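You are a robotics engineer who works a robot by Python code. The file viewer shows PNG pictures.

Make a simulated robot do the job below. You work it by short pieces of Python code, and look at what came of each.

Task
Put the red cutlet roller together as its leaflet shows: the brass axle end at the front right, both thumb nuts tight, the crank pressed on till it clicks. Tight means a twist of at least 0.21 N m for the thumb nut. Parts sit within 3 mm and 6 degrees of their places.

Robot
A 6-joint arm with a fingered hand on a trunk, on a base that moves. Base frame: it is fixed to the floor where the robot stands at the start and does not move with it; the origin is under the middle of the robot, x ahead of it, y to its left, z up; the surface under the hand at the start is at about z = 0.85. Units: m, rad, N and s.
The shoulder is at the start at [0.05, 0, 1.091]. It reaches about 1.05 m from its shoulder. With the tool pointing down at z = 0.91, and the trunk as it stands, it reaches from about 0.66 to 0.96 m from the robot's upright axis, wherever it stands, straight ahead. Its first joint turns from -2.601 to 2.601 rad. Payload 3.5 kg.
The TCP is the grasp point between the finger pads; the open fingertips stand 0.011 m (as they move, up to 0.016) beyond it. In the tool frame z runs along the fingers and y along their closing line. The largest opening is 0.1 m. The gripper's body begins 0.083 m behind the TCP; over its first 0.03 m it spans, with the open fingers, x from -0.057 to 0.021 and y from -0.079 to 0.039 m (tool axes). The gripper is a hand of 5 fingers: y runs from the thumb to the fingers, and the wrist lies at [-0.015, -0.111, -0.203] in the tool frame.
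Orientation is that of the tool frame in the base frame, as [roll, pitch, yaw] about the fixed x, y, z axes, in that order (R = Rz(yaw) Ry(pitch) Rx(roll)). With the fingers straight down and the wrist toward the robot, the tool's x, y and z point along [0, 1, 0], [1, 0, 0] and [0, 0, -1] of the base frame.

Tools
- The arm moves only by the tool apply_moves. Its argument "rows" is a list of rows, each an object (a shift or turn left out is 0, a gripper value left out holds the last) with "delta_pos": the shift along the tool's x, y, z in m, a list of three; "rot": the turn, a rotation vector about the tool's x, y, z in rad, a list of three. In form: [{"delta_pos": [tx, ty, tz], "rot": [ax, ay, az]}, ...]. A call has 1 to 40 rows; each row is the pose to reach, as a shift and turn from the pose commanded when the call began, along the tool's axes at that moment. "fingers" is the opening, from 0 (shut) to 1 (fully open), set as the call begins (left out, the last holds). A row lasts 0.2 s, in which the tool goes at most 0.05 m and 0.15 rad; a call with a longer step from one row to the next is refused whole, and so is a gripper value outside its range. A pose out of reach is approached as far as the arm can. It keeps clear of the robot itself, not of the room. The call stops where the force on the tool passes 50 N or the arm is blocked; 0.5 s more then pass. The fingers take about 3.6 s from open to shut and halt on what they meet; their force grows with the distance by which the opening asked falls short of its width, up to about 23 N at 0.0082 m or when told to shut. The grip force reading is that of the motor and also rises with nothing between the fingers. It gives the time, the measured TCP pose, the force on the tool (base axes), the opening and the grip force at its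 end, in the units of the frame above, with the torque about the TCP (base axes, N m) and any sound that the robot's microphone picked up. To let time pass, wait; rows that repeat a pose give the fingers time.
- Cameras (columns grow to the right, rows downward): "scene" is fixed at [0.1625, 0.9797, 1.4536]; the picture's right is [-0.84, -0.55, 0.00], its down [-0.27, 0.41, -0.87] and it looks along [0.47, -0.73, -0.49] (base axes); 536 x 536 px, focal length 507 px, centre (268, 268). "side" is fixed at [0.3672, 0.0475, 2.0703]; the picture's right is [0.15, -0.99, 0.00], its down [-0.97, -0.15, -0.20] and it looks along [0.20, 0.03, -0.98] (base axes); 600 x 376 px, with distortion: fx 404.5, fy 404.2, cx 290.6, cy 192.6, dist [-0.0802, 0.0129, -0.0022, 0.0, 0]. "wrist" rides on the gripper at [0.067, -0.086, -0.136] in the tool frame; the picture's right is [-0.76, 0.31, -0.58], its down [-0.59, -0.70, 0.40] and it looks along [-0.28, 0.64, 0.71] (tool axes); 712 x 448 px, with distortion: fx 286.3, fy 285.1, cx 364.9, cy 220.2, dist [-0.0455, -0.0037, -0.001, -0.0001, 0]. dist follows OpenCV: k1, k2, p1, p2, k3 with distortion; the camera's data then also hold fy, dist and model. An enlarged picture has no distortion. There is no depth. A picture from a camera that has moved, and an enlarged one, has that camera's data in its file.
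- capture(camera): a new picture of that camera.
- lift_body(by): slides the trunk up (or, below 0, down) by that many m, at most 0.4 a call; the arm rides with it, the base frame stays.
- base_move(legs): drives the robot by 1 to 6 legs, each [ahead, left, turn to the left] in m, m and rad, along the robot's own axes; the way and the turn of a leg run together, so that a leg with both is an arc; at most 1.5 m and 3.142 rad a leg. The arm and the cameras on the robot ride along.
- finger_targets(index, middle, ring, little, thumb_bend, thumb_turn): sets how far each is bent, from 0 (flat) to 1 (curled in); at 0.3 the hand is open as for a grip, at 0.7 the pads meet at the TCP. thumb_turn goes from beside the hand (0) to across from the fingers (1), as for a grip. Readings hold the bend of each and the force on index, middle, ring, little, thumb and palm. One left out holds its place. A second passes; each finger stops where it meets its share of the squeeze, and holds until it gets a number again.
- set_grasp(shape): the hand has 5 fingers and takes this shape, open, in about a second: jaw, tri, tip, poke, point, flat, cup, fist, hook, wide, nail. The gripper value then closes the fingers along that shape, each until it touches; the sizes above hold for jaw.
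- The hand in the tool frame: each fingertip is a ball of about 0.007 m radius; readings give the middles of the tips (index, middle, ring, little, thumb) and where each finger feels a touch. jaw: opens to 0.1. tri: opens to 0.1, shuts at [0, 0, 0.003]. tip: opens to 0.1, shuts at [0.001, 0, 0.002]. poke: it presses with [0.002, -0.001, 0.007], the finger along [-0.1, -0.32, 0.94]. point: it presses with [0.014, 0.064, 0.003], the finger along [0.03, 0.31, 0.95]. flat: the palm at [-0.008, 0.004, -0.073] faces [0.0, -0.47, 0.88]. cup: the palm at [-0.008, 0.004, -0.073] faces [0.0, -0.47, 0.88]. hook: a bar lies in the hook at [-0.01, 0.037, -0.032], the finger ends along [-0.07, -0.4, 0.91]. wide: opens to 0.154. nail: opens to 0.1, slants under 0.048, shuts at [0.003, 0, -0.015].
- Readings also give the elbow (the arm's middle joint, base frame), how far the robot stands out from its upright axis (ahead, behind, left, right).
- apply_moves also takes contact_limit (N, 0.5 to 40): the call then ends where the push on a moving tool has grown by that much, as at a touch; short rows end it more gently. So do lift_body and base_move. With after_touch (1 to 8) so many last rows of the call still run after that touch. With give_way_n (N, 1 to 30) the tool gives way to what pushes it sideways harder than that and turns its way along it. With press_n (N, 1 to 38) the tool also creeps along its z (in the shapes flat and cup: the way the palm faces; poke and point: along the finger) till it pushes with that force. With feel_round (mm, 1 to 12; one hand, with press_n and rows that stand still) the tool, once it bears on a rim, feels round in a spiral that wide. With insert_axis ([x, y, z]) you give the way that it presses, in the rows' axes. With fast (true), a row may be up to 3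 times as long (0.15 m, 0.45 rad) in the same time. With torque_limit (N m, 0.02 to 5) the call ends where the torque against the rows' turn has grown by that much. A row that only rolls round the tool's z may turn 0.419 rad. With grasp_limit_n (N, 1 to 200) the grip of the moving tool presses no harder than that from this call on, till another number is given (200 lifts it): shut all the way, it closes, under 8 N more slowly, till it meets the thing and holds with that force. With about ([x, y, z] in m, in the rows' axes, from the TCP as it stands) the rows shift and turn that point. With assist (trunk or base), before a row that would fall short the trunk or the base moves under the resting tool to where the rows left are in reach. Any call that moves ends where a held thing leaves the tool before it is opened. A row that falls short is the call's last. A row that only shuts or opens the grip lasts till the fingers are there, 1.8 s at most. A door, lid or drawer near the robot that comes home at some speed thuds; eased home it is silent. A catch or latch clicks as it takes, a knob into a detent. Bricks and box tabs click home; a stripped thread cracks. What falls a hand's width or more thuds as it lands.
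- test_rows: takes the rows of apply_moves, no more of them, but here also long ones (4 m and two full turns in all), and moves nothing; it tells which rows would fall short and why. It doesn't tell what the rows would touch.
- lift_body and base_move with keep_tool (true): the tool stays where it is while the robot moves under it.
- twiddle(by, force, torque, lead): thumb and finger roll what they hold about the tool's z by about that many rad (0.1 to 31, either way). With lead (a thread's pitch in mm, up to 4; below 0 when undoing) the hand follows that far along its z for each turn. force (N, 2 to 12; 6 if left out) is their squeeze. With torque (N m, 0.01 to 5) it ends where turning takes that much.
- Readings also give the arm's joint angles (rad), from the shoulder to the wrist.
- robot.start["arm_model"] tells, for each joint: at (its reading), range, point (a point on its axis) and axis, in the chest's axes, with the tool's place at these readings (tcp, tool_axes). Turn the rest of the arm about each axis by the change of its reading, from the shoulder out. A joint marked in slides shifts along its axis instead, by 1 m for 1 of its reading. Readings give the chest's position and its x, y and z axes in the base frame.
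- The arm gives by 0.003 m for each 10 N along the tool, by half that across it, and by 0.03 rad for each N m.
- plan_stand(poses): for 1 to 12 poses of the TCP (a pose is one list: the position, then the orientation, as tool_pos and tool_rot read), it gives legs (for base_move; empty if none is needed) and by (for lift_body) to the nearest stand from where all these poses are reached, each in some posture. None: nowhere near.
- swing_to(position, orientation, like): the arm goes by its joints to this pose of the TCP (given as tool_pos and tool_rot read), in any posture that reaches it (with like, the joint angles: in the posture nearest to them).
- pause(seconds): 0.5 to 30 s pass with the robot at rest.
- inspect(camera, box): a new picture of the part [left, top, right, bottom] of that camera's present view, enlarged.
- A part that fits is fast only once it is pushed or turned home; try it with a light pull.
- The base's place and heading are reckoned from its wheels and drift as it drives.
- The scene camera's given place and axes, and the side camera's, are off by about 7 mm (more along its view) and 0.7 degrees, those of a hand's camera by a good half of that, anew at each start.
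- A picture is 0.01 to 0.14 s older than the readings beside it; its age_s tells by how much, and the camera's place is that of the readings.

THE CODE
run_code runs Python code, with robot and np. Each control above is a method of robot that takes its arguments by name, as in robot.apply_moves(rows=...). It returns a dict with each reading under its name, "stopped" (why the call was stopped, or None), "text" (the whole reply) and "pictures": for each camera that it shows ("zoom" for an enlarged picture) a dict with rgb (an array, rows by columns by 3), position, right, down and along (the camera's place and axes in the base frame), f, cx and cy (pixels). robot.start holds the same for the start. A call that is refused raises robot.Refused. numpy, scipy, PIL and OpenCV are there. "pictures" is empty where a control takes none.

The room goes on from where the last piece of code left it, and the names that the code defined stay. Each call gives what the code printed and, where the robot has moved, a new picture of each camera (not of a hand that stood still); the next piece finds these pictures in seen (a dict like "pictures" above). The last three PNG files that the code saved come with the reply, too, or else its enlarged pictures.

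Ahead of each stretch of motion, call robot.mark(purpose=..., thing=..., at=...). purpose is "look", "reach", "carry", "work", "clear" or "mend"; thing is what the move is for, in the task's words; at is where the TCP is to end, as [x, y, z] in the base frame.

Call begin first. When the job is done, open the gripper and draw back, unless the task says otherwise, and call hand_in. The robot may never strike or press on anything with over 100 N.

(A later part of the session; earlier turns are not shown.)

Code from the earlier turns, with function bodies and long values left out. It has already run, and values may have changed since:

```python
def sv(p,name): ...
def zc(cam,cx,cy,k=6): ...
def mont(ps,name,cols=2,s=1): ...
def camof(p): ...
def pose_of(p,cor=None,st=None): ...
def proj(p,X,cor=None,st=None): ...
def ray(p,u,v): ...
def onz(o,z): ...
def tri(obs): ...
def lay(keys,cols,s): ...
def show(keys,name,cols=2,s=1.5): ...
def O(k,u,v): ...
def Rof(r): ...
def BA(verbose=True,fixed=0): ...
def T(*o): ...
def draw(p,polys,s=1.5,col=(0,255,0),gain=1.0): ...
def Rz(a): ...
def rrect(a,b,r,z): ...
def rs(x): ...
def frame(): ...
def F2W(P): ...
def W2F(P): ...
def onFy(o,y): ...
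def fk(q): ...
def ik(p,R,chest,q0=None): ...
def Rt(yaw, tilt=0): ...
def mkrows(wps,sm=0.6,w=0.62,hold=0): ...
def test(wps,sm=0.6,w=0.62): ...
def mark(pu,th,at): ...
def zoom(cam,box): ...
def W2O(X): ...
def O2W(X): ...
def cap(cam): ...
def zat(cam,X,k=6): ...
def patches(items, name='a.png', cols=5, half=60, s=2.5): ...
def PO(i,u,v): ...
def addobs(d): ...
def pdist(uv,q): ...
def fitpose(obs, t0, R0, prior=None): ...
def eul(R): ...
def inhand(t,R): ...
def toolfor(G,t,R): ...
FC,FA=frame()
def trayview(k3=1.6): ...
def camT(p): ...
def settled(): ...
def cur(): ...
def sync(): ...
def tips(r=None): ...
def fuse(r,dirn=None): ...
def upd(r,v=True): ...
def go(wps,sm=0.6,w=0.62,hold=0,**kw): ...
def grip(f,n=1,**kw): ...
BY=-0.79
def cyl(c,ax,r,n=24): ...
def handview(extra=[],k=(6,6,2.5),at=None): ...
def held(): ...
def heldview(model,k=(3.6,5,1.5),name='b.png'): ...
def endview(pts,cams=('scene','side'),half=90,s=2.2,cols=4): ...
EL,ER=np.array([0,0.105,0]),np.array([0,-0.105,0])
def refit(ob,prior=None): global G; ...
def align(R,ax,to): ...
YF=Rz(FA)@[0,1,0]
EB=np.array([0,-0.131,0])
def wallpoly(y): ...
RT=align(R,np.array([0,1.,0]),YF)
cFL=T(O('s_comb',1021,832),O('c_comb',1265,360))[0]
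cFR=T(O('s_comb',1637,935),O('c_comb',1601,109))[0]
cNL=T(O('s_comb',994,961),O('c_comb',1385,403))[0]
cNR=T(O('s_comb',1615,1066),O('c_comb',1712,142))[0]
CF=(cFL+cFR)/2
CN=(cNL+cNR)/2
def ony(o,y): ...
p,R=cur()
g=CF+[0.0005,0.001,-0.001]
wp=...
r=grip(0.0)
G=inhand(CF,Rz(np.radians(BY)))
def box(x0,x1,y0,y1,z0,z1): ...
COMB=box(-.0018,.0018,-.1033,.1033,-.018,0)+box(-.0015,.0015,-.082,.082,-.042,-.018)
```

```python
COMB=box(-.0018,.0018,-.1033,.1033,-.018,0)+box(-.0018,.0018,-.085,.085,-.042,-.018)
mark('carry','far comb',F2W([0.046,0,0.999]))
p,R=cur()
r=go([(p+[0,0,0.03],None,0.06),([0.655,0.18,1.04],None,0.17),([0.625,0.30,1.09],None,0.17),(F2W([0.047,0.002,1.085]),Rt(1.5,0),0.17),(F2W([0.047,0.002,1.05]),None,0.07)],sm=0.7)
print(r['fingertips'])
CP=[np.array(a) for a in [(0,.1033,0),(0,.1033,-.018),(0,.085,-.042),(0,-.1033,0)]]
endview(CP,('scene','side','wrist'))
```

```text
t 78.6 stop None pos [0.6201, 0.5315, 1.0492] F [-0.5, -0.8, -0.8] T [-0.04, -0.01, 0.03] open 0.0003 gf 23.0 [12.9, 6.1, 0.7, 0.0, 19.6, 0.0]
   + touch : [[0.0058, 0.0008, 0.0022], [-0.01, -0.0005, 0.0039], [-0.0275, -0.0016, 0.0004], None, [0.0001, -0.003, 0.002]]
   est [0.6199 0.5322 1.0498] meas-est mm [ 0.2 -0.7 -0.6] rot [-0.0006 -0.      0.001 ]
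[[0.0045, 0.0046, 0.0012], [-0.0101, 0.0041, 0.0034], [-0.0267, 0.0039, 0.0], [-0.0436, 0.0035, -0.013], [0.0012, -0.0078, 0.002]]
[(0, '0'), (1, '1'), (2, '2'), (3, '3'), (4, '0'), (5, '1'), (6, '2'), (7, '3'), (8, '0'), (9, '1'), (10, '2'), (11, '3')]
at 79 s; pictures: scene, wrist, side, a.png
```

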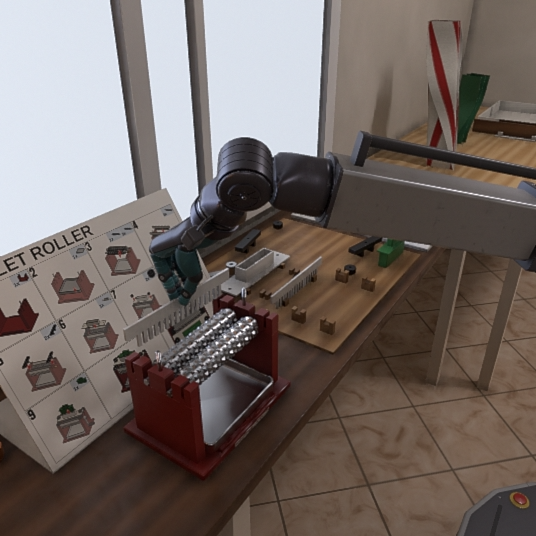

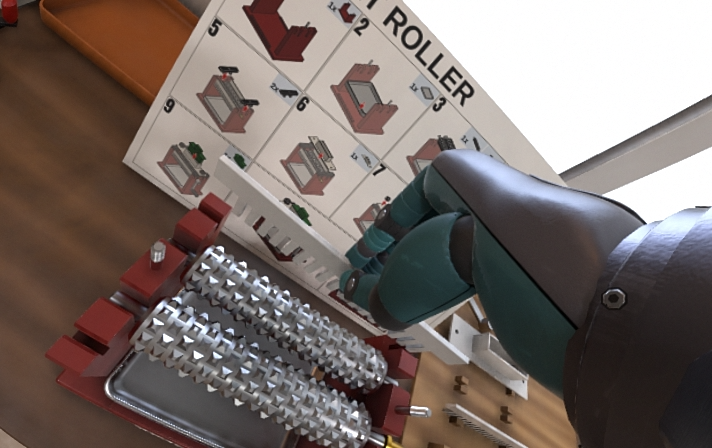

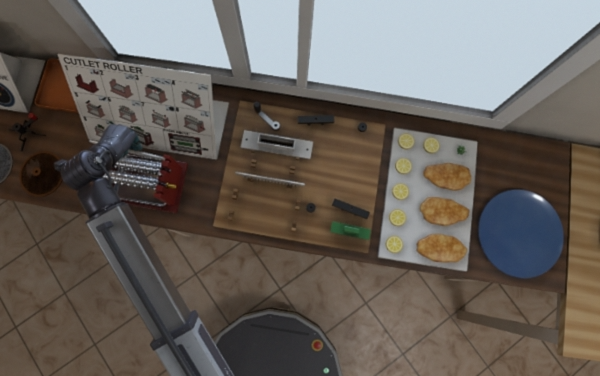

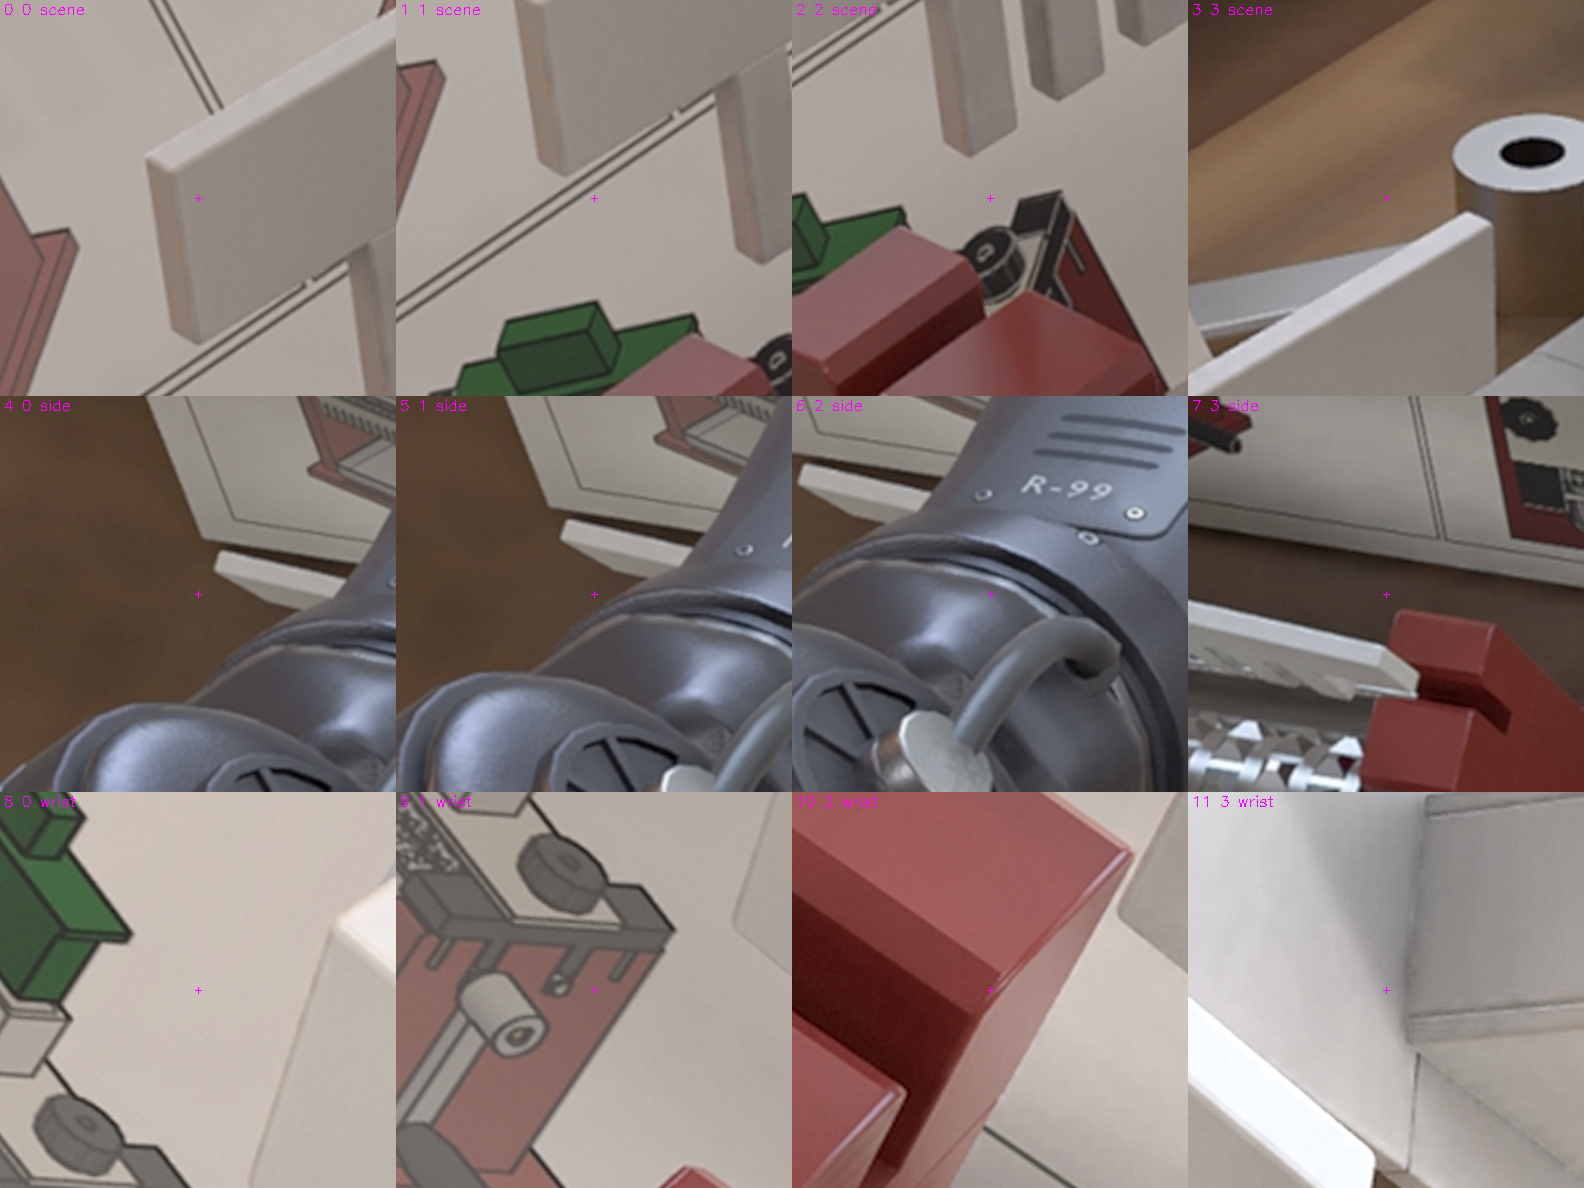

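```python
t,R=refit([(CP[0],PO(0,159,163)),(CP[1],PO(1,552,168)),(CP[2],PO(2,956,150)),(CP[3],PO(3,1482,217)),(CP[0],PO(4,218,560)),(CP[3],PO(7,1382,657)),((0,-.1033,-.018),PO(7,1416,685))])
RT=Rz(FA)
r=go([(*toolfor(G,F2W([0.046,0,1.046]),RT),0.03)],sm=0.3)
endview(CP)
```

```text
res mm [ 0.3 -0.1  0.1 -0.9 -0.1  0.8  0.   0.2  0.5  0.1 -0.3  0.1 -0.4 -0.4]
part in frame [ 0.0446 -0.0011  1.052 ] [-0.1766 -2.4531 -4.0619]
t 79.7 stop None pos [0.6208, 0.5343, 1.0443] F [0.6, 0.4, -0.6] T [-0.02, 0.01, -0.01] open 0.0003 gf 23.0 [12.8, 6.1, 0.7, 0.0, 19.6, 0.1]
   + touch : [[0.0062, 0.0009, 0.0018], [-0.0095, -0.0006, 0.004], [-0.0272, -0.0014, 0.0009], None, [0.0, -0.0032, 0.002]]
   est [0.621  0.5336 1.0439] meas-est mm [-0.2  0.7  0.4] rot [-0.0016  0.0004 -0.0014]
[(0, '0'), (1, '1'), (2, '2'), (3, '3'), (4, '0'), (5, '1'), (6, '2'), (7, '3')]
at 80 s; pictures: scene, wrist, side, a.png
```

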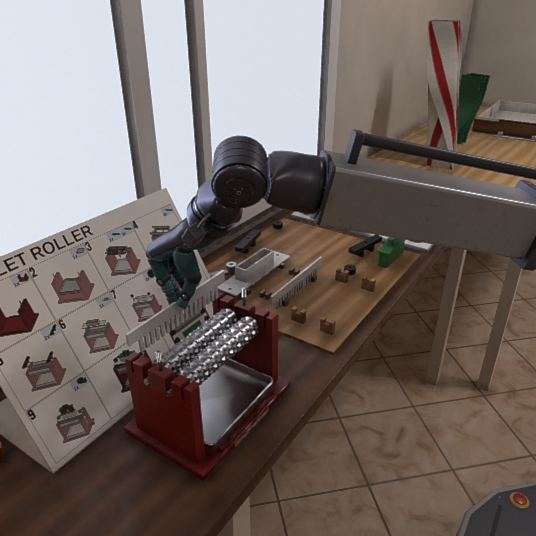

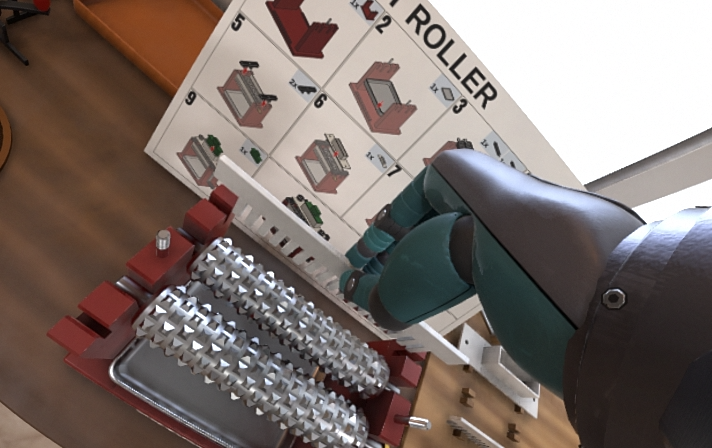

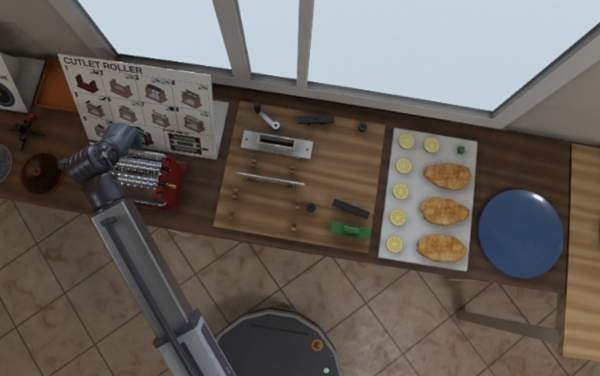

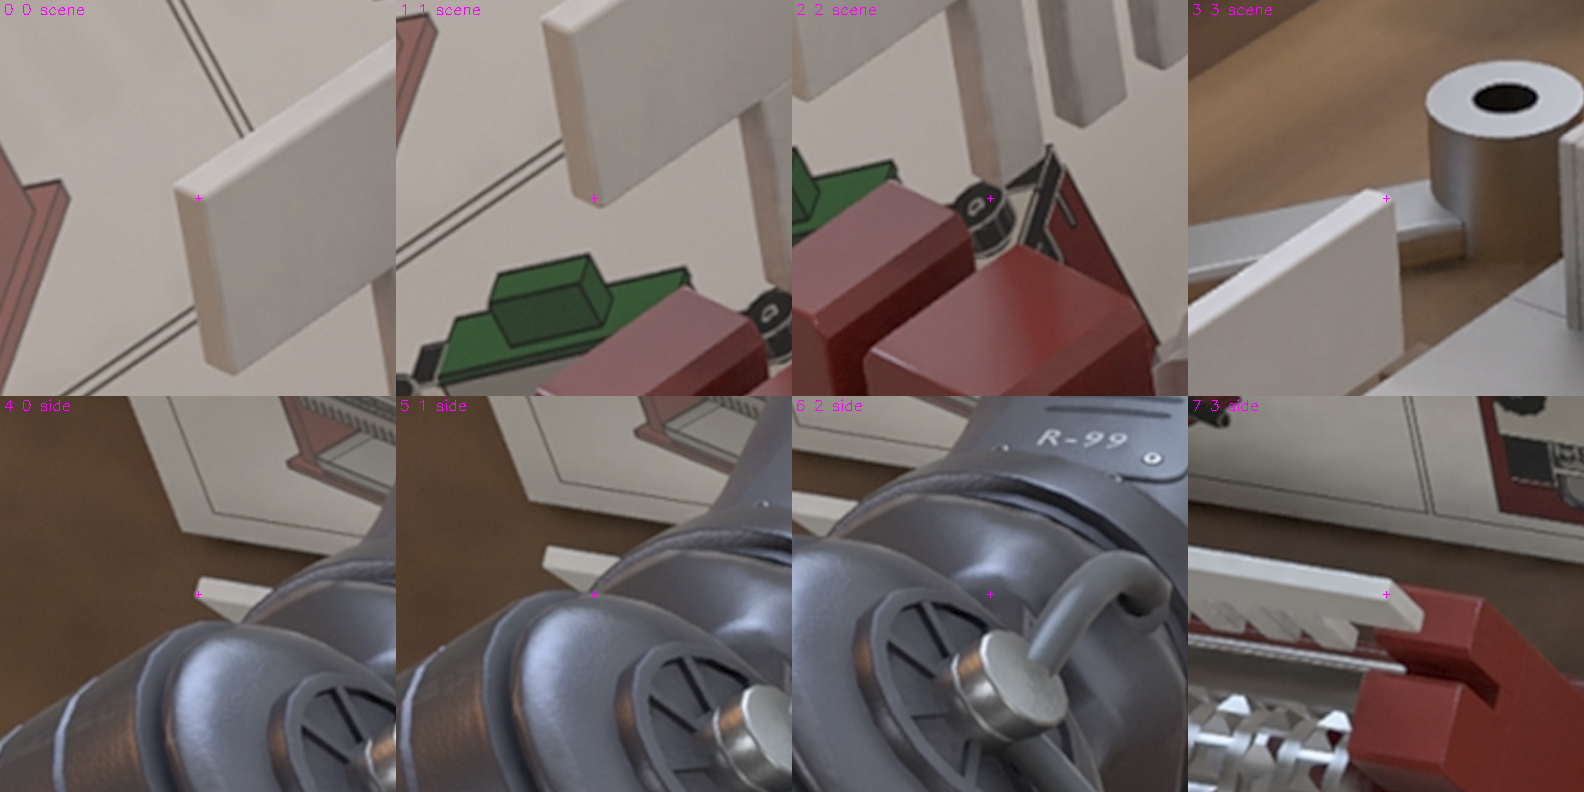

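```python
CP[1]=np.array([0,.1033,-.019]);CP[2]=np.array([0,.085,-.041])
t,R=refit([(CP[0],PO(0,187,191)),(CP[1],PO(1,587,202)),(CP[2],PO(2,986,183)),(CP[3],PO(3,1379,193)),(CP[0],PO(4,197,586)),(CP[3],PO(7,1387,587)),((0,-.1033,-.019),PO(7,1422,622))])
r=go([(*toolfor(G,F2W([0.046,0,1.0435]),RT),0.012),(*toolfor(G,F2W([0.046,0,1.008]),RT),0.025),(*toolfor(G,F2W([0.046,0,1.0005]),RT),0.012)],sm=0.1,contact_limit=4)
endview(CP); print(W2F(held()[0]))
```

```text
res mm [ 0.  -0.2  0.1 -0.2 -0.1  0.2 -0.1  0.1  0.3  0.1  0.   0.1 -0.4 -0.1]
part in frame [0.0471 0.0001 1.0464] [ 0.0698  1.3247 -0.038 ]
t 82.2 stop stopped in row 10: the force on the tool changed by as much as was asked; the commanded pose now lies on the row's line, as far along as the tool got pos [0.6199, 0.5327, 1.0098] F [0.8, -1.4, 1.2] T [-0.01, -0.03, -0.14] open 0.0003 gf 23.1 [17.5, 4.8, 0.4, 0.1, 21.4, 0.0]
   + touch : [[0.0084, 0.0013, 0.0018], [-0.0092, -0.0011, 0.0033], [-0.0279, -0.0027, -0.0004], None, [0.0013, -0.0039, 0.002]]
   est [0.6199 0.5334 1.0098] meas-est mm [ 0.  -0.7  0. ] rot [0.0025 0.002  0.0006]
[(0, '0'), (1, '1'), (2, '2'), (3, '3'), (4, '0'), (5, '1'), (6, '2'), (7, '3')]
[ 0.046  -0.0001  1.0123]
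at 82 s; pictures: scene, wrist, side, a.png
```

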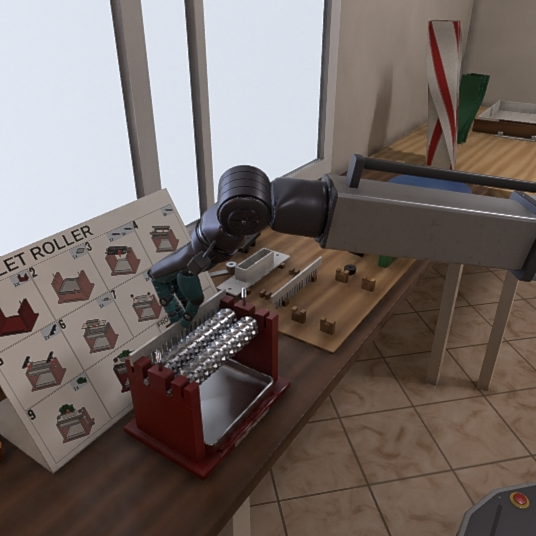

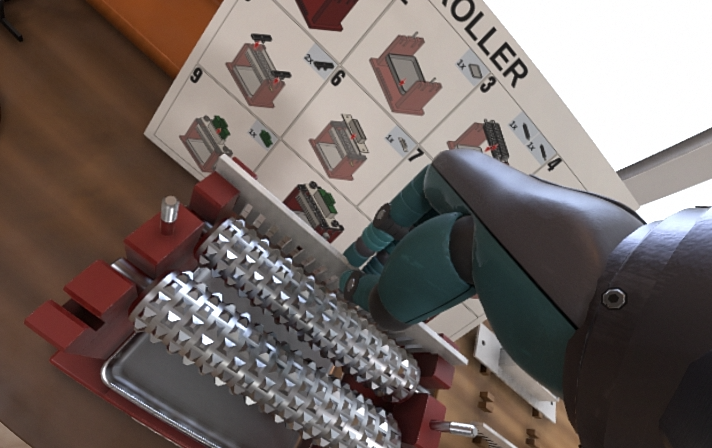

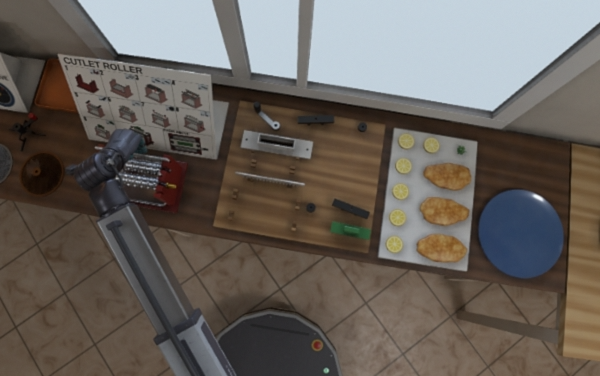

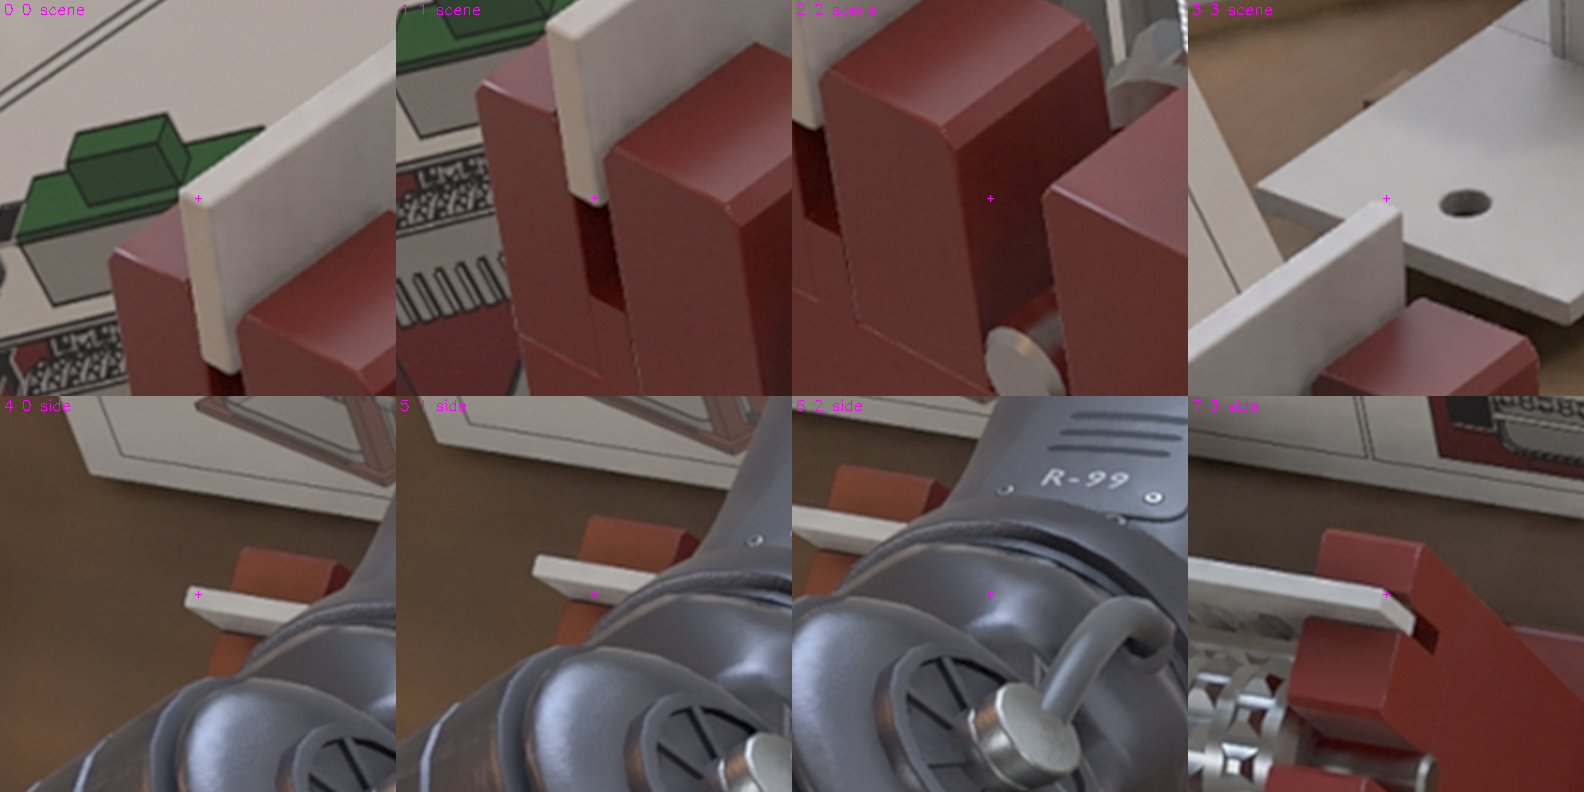

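```python
r=go([(*toolfor(G,F2W([0.0462,-0.001,1.0005]),Rz(FA-0.01)),0.015)],sm=0.1,contact_limit=7)
endview([CP[0],CP[3]]); print(W2F(held()[0]))
```

```text
t 83.7 stop None pos [0.622, 0.5317, 0.9979] F [-0.6, 1.0, -0.4] T [-0.02, -0.01, -0.03] open 0.0003 gf 22.7 [11.5, 6.4, 0.9, 0.0, 19.0, 0.1]
   + touch : [[0.0067, 0.0011, 0.002], [-0.01, -0.0007, 0.0037], [-0.0268, -0.0025, 0.0001], None, [-0.0009, -0.0027, 0.0023]]
   est [0.6204 0.5323 0.9979] meas-est mm [ 1.6 -0.6 -0. ] rot [ 0.0015 -0.     -0.0014]
[(0, '0'), (1, '1'), (2, '0'), (3, '1')]
[ 0.0465 -0.0011  1.0005]
at 84 s; pictures: scene, wrist, side, a.png
```

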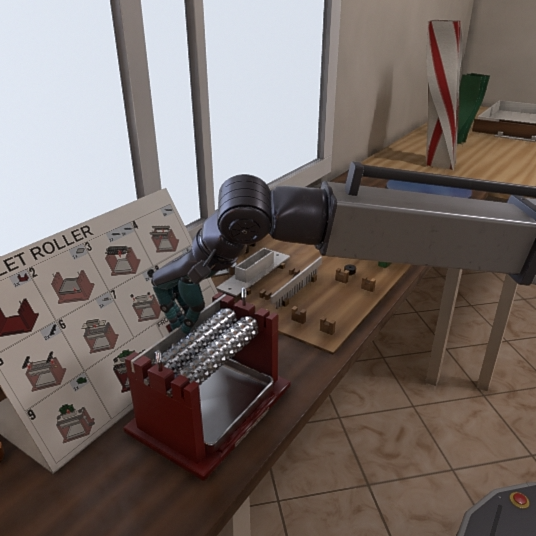

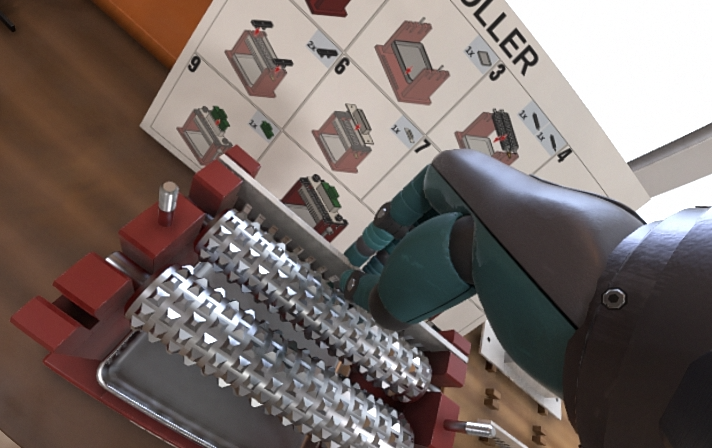

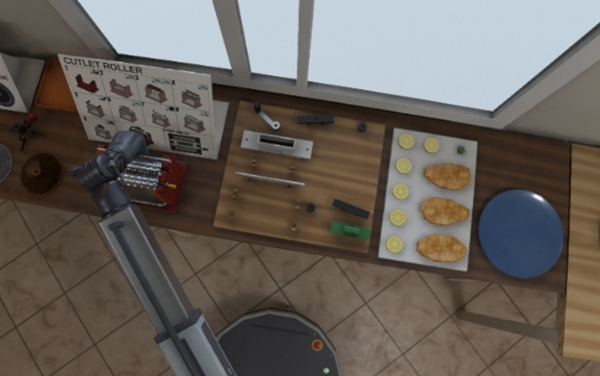

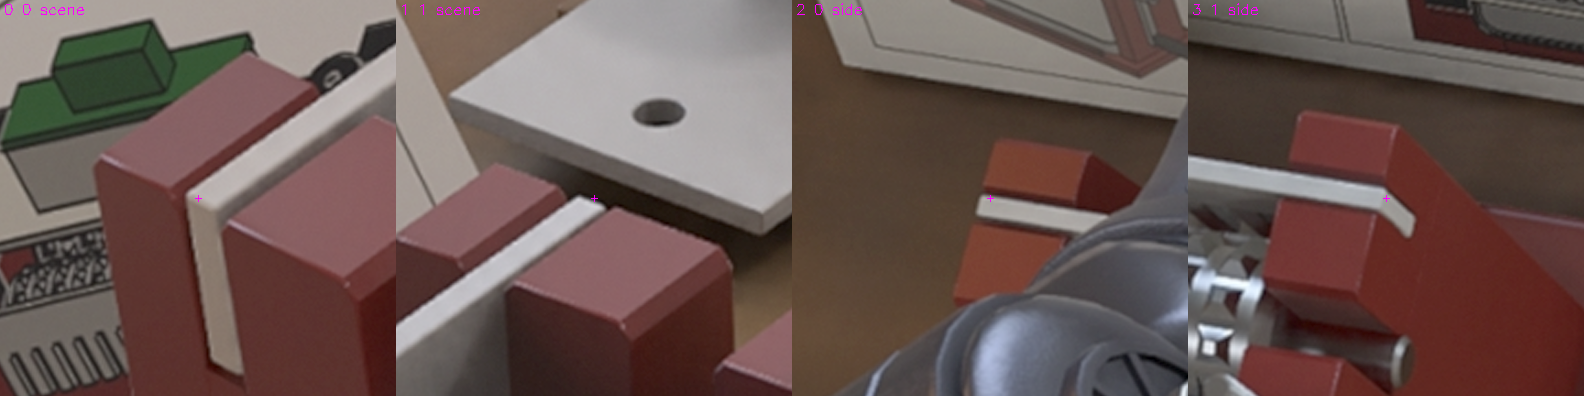

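```python
G1=G; p,R=cur(); mark('clear','far comb',p+[0,0,0.07])
r=grip(0.10)
g=CN+[0.0005,0.001,-0.002]
mark('reach','near comb',g)
r=go([(p+[0,0,0.025],None,0.08),([0.62,0.52,1.07],Rt(3,0)),([0.63,0.29,1.05],None),(g+[0,0,0.06],Rt(BY+2,0)),(g+[0,0,0.02],None,0.12),(g,None,0.05)],fingers=0.15)
assert not r['stopped']
r=grip(0.0); print(r['fingertips'])
G=inhand(CN,Rz(np.radians(BY))); heldview(COMB,(6,6,1.8))
```

```text
t 85.1 stop None pos [0.6207, 0.5324, 0.9985] F [1.8, 0.5, 2.5] T [0.02, 0.0, 0.0] open 0.0122 gf 0.1 [0.1, 0.0, 0.1, 0.0, 2.3, 0.1]
   + mean force : [0.53, 0.01, 0.53]
   + touch : [None, None, None, None, [0.0052, -0.0149, 0.0107]]
   est [0.6204 0.5324 0.9981] meas-est mm [0.3 0.  0.4] rot [0.0013 0.     0.0008]
t 89.4 stop None pos [0.634, 0.1554, 0.8968] F [-0.7, 0.6, -0.7] T [-0.01, -0.02, -0.02] open 0.0145 gf 0.1 [0.0, 0.0, 0.0, 0.0, 0.0, 0.0]
   est [0.6337 0.1555 0.8977] meas-est mm [ 0.3 -0.1 -0.9] rot [ 0.0026  0.001  -0.0011]
t 91.9 stop None pos [0.634, 0.1554, 0.8973] F [0.6, 0.7, 0.4] T [-0.04, 0.0, -0.03] open 0.0 gf 22.5 [14.7, 6.3, 1.3, 0.1, 22.5, 0.1]
   + mean force : [0.01, -0.14, 0.03]
   + touch : [[0.011, 0.0009, 0.0027], [-0.011, 0.0, 0.0037], [-0.0276, -0.0003, -0.0001], None, [0.0024, -0.0027, 0.0025]]
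   est [0.6338 0.1555 0.8976] meas-est mm [ 0.2 -0.1 -0.3] rot [ 0.0042 -0.0021  0.0011]
[[0.0112, 0.0047, 0.0024], [-0.0107, 0.0047, 0.0029], [-0.0274, 0.0047, -0.0008], [-0.043, 0.0034, -0.0132], [0.0021, -0.0074, 0.0028]]
at 92 s; pictures: scene, wrist, side, b.png
```

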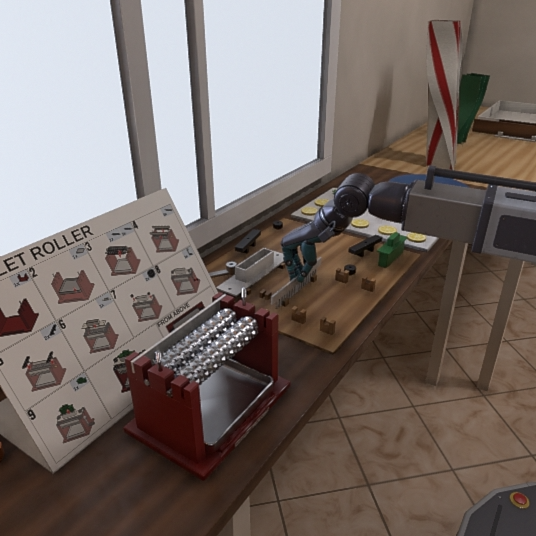

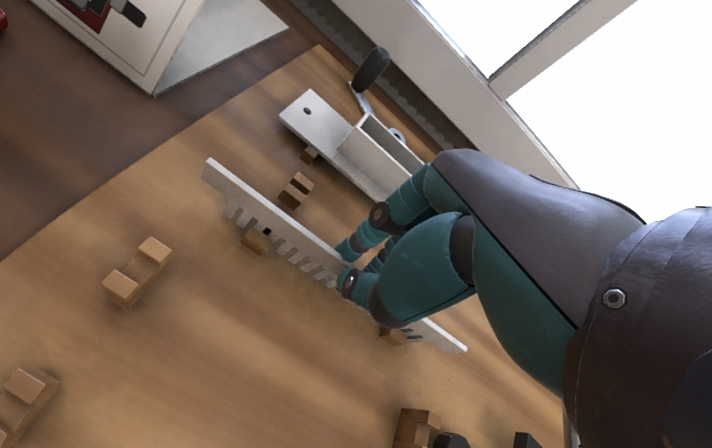

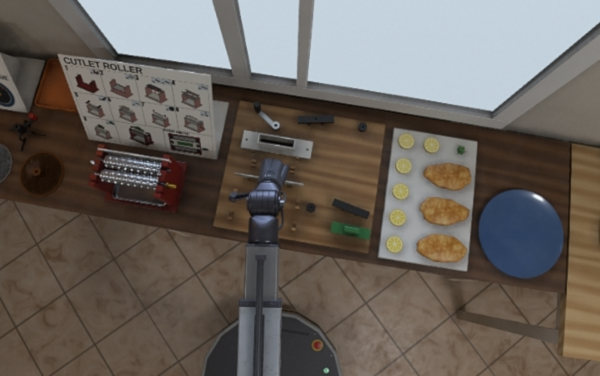

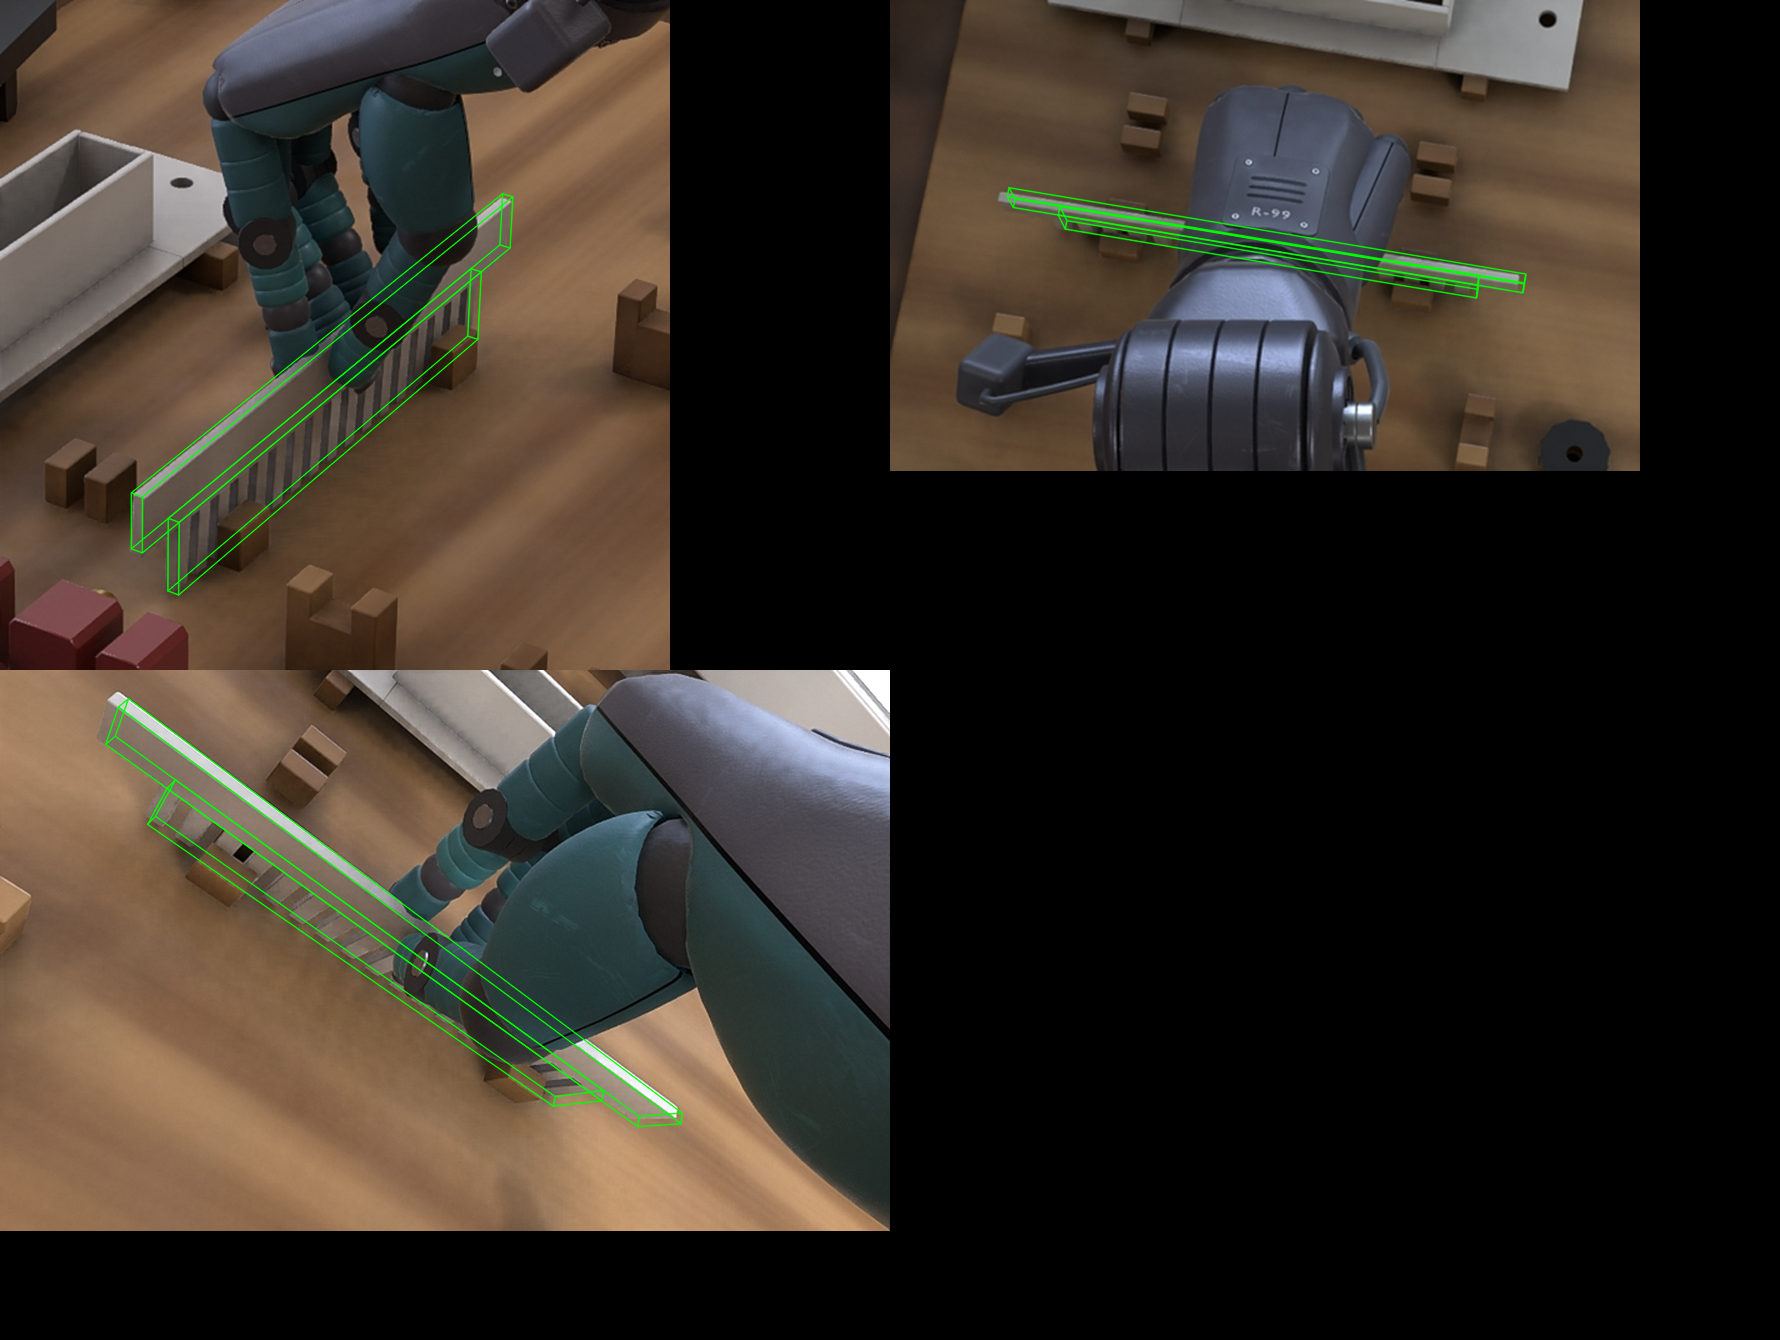

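```python
mark('carry','near comb',F2W([-0.046,0,0.998]))
p,R=cur()
r=go([(p+[0,0,0.03],None,0.06),([0.60,0.18,1.04],None,0.17),([0.555,0.30,1.088],None,0.17),(F2W([-0.045,0.001,1.083]),Rt(2.5,0),0.17),(F2W([-0.045,0.001,1.048]),None,0.07)],sm=0.7,grasp_limit_n=12)
print(r['fingertips'])
endview(CP)
```

```text
t 97.7 stop None pos [0.5276, 0.5329, 1.0491] F [0.3, 0.0, -0.7] T [0.02, 0.0, 0.0] open 0.0 gf 12.4 [7.5, 4.1, 0.6, 0.0, 12.1, 0.1]
   + touch : [[0.0071, 0.0014, 0.0012], [-0.011, 0.0011, 0.0043], [-0.0277, -0.0001, -0.0001], None, [0.0008, -0.0032, 0.0032]]
   est [0.5279 0.5322 1.0482] meas-est mm [-0.3  0.7  0.9] rot [-0.0026  0.001  -0.0016]
[[0.006, 0.007, 0.0018], [-0.0117, 0.0055, 0.0036], [-0.0267, 0.0063, 0.0002], [-0.043, 0.0034, -0.0132], [-0.0005, -0.0062, 0.0032]]
[(0, '0'), (1, '1'), (2, '2'), (3, '3'), (4, '0'), (5, '1'), (6, '2'), (7, '3')]
at 98 s; pictures: scene, wrist, side, a.png
```

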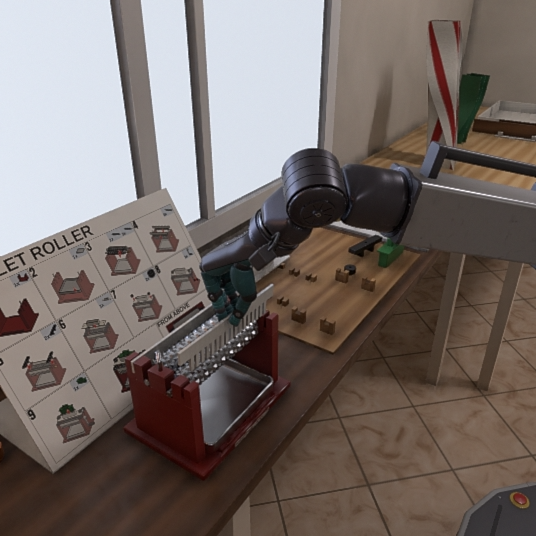

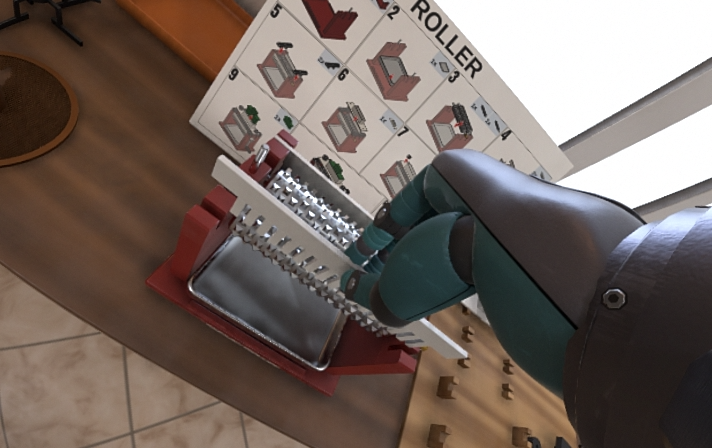

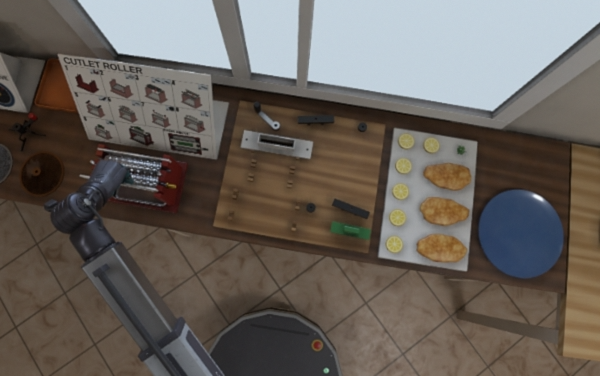

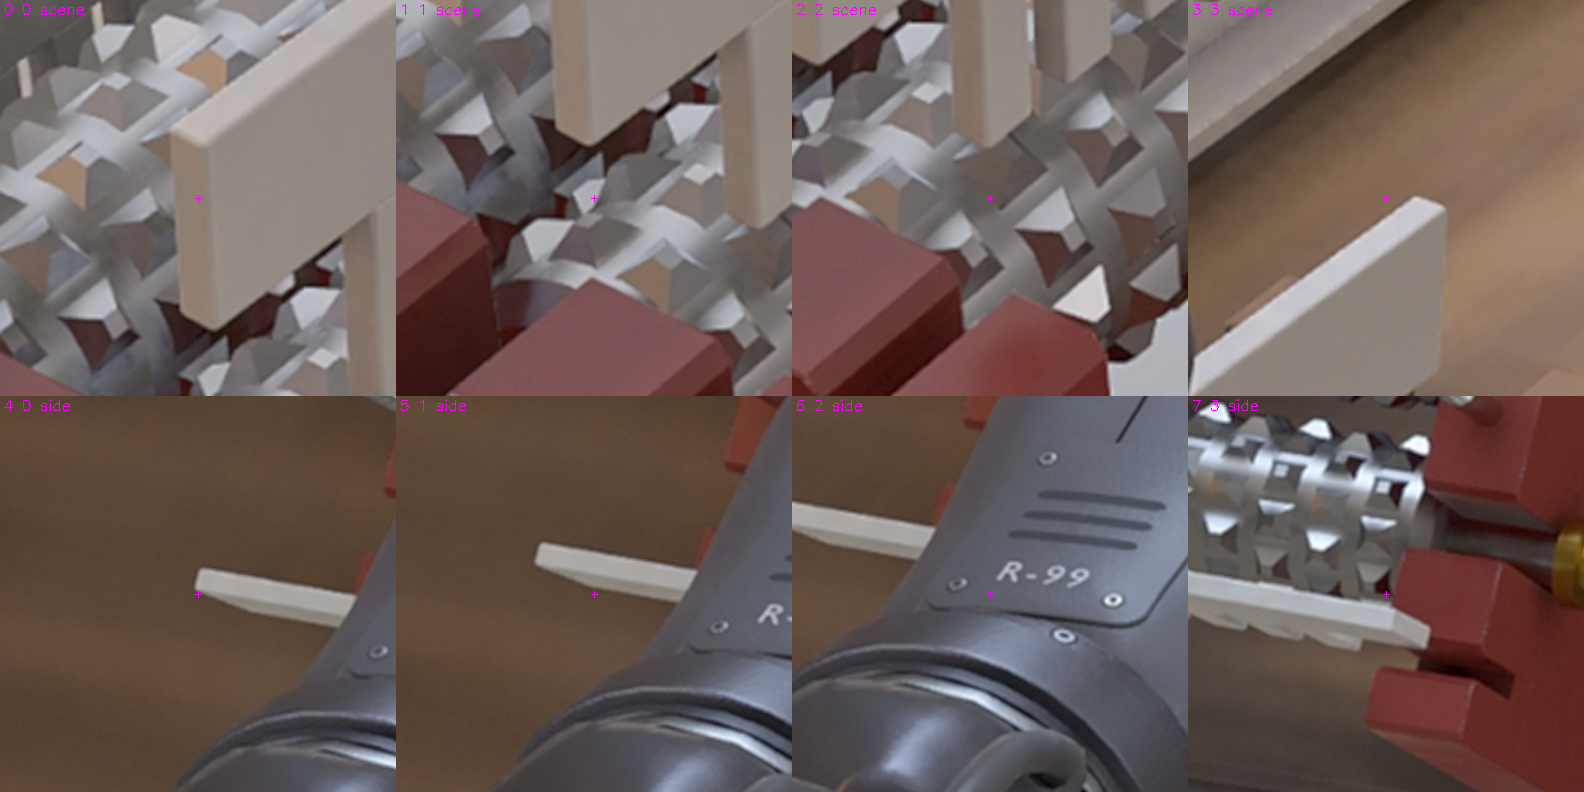

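```python
t,R=refit([(CP[0],PO(0,188,133)),(CP[1],PO(1,572,138)),(CP[2],PO(2,970,139)),(CP[3],PO(3,1433,202)),(CP[0],PO(4,198,578)),(CP[3],PO(7,1393,618)),((0,-.1033,-.019),PO(7,1427,638))])
RT=Rz(FA)
r=go([(*toolfor(G,F2W([-0.046,0,1.0455]),RT),0.015),(*toolfor(G,F2W([-0.046,0,1.008]),RT),0.025),(*toolfor(G,F2W([-0.046,0,1.0015]),RT),0.012)],sm=0.1,w=0.1,contact_limit=5)
endview([CP[0],CP[3]]); print(W2F(held()[0]))
```

```text
res mm [ 0.  -0.   0.3 -0.4 -0.2  0.2 -0.2  0.   0.2 -0.  -0.2  0.2 -0.1 -0.1]
part in frame [-0.0465 -0.0018  1.0527] [ 1.2411 -1.8488 -0.7721]
t 100.9 stop None pos [0.529, 0.5338, 0.9971] F [-0.1, -0.3, -0.4] T [0.01, 0.01, -0.02] open 0.0 gf 11.6 [6.3, 5.1, 0.7, 0.0, 12.1, 0.0]
   + touch : [[0.0065, 0.002, 0.0023], [-0.01, 0.0015, 0.0044], [-0.0273, -0.0004, 0.0004], None, [-0.0003, -0.0023, 0.0031]]
   est [0.5283 0.5339 0.9969] meas-est mm [ 0.7 -0.1  0.2] rot [0.0014 0.0044 0.002 ]
[(0, '0'), (1, '1'), (2, '0'), (3, '1')]
[-0.0459 -0.      1.0015]
at 101 s; pictures: scene, wrist, side, a.png
```

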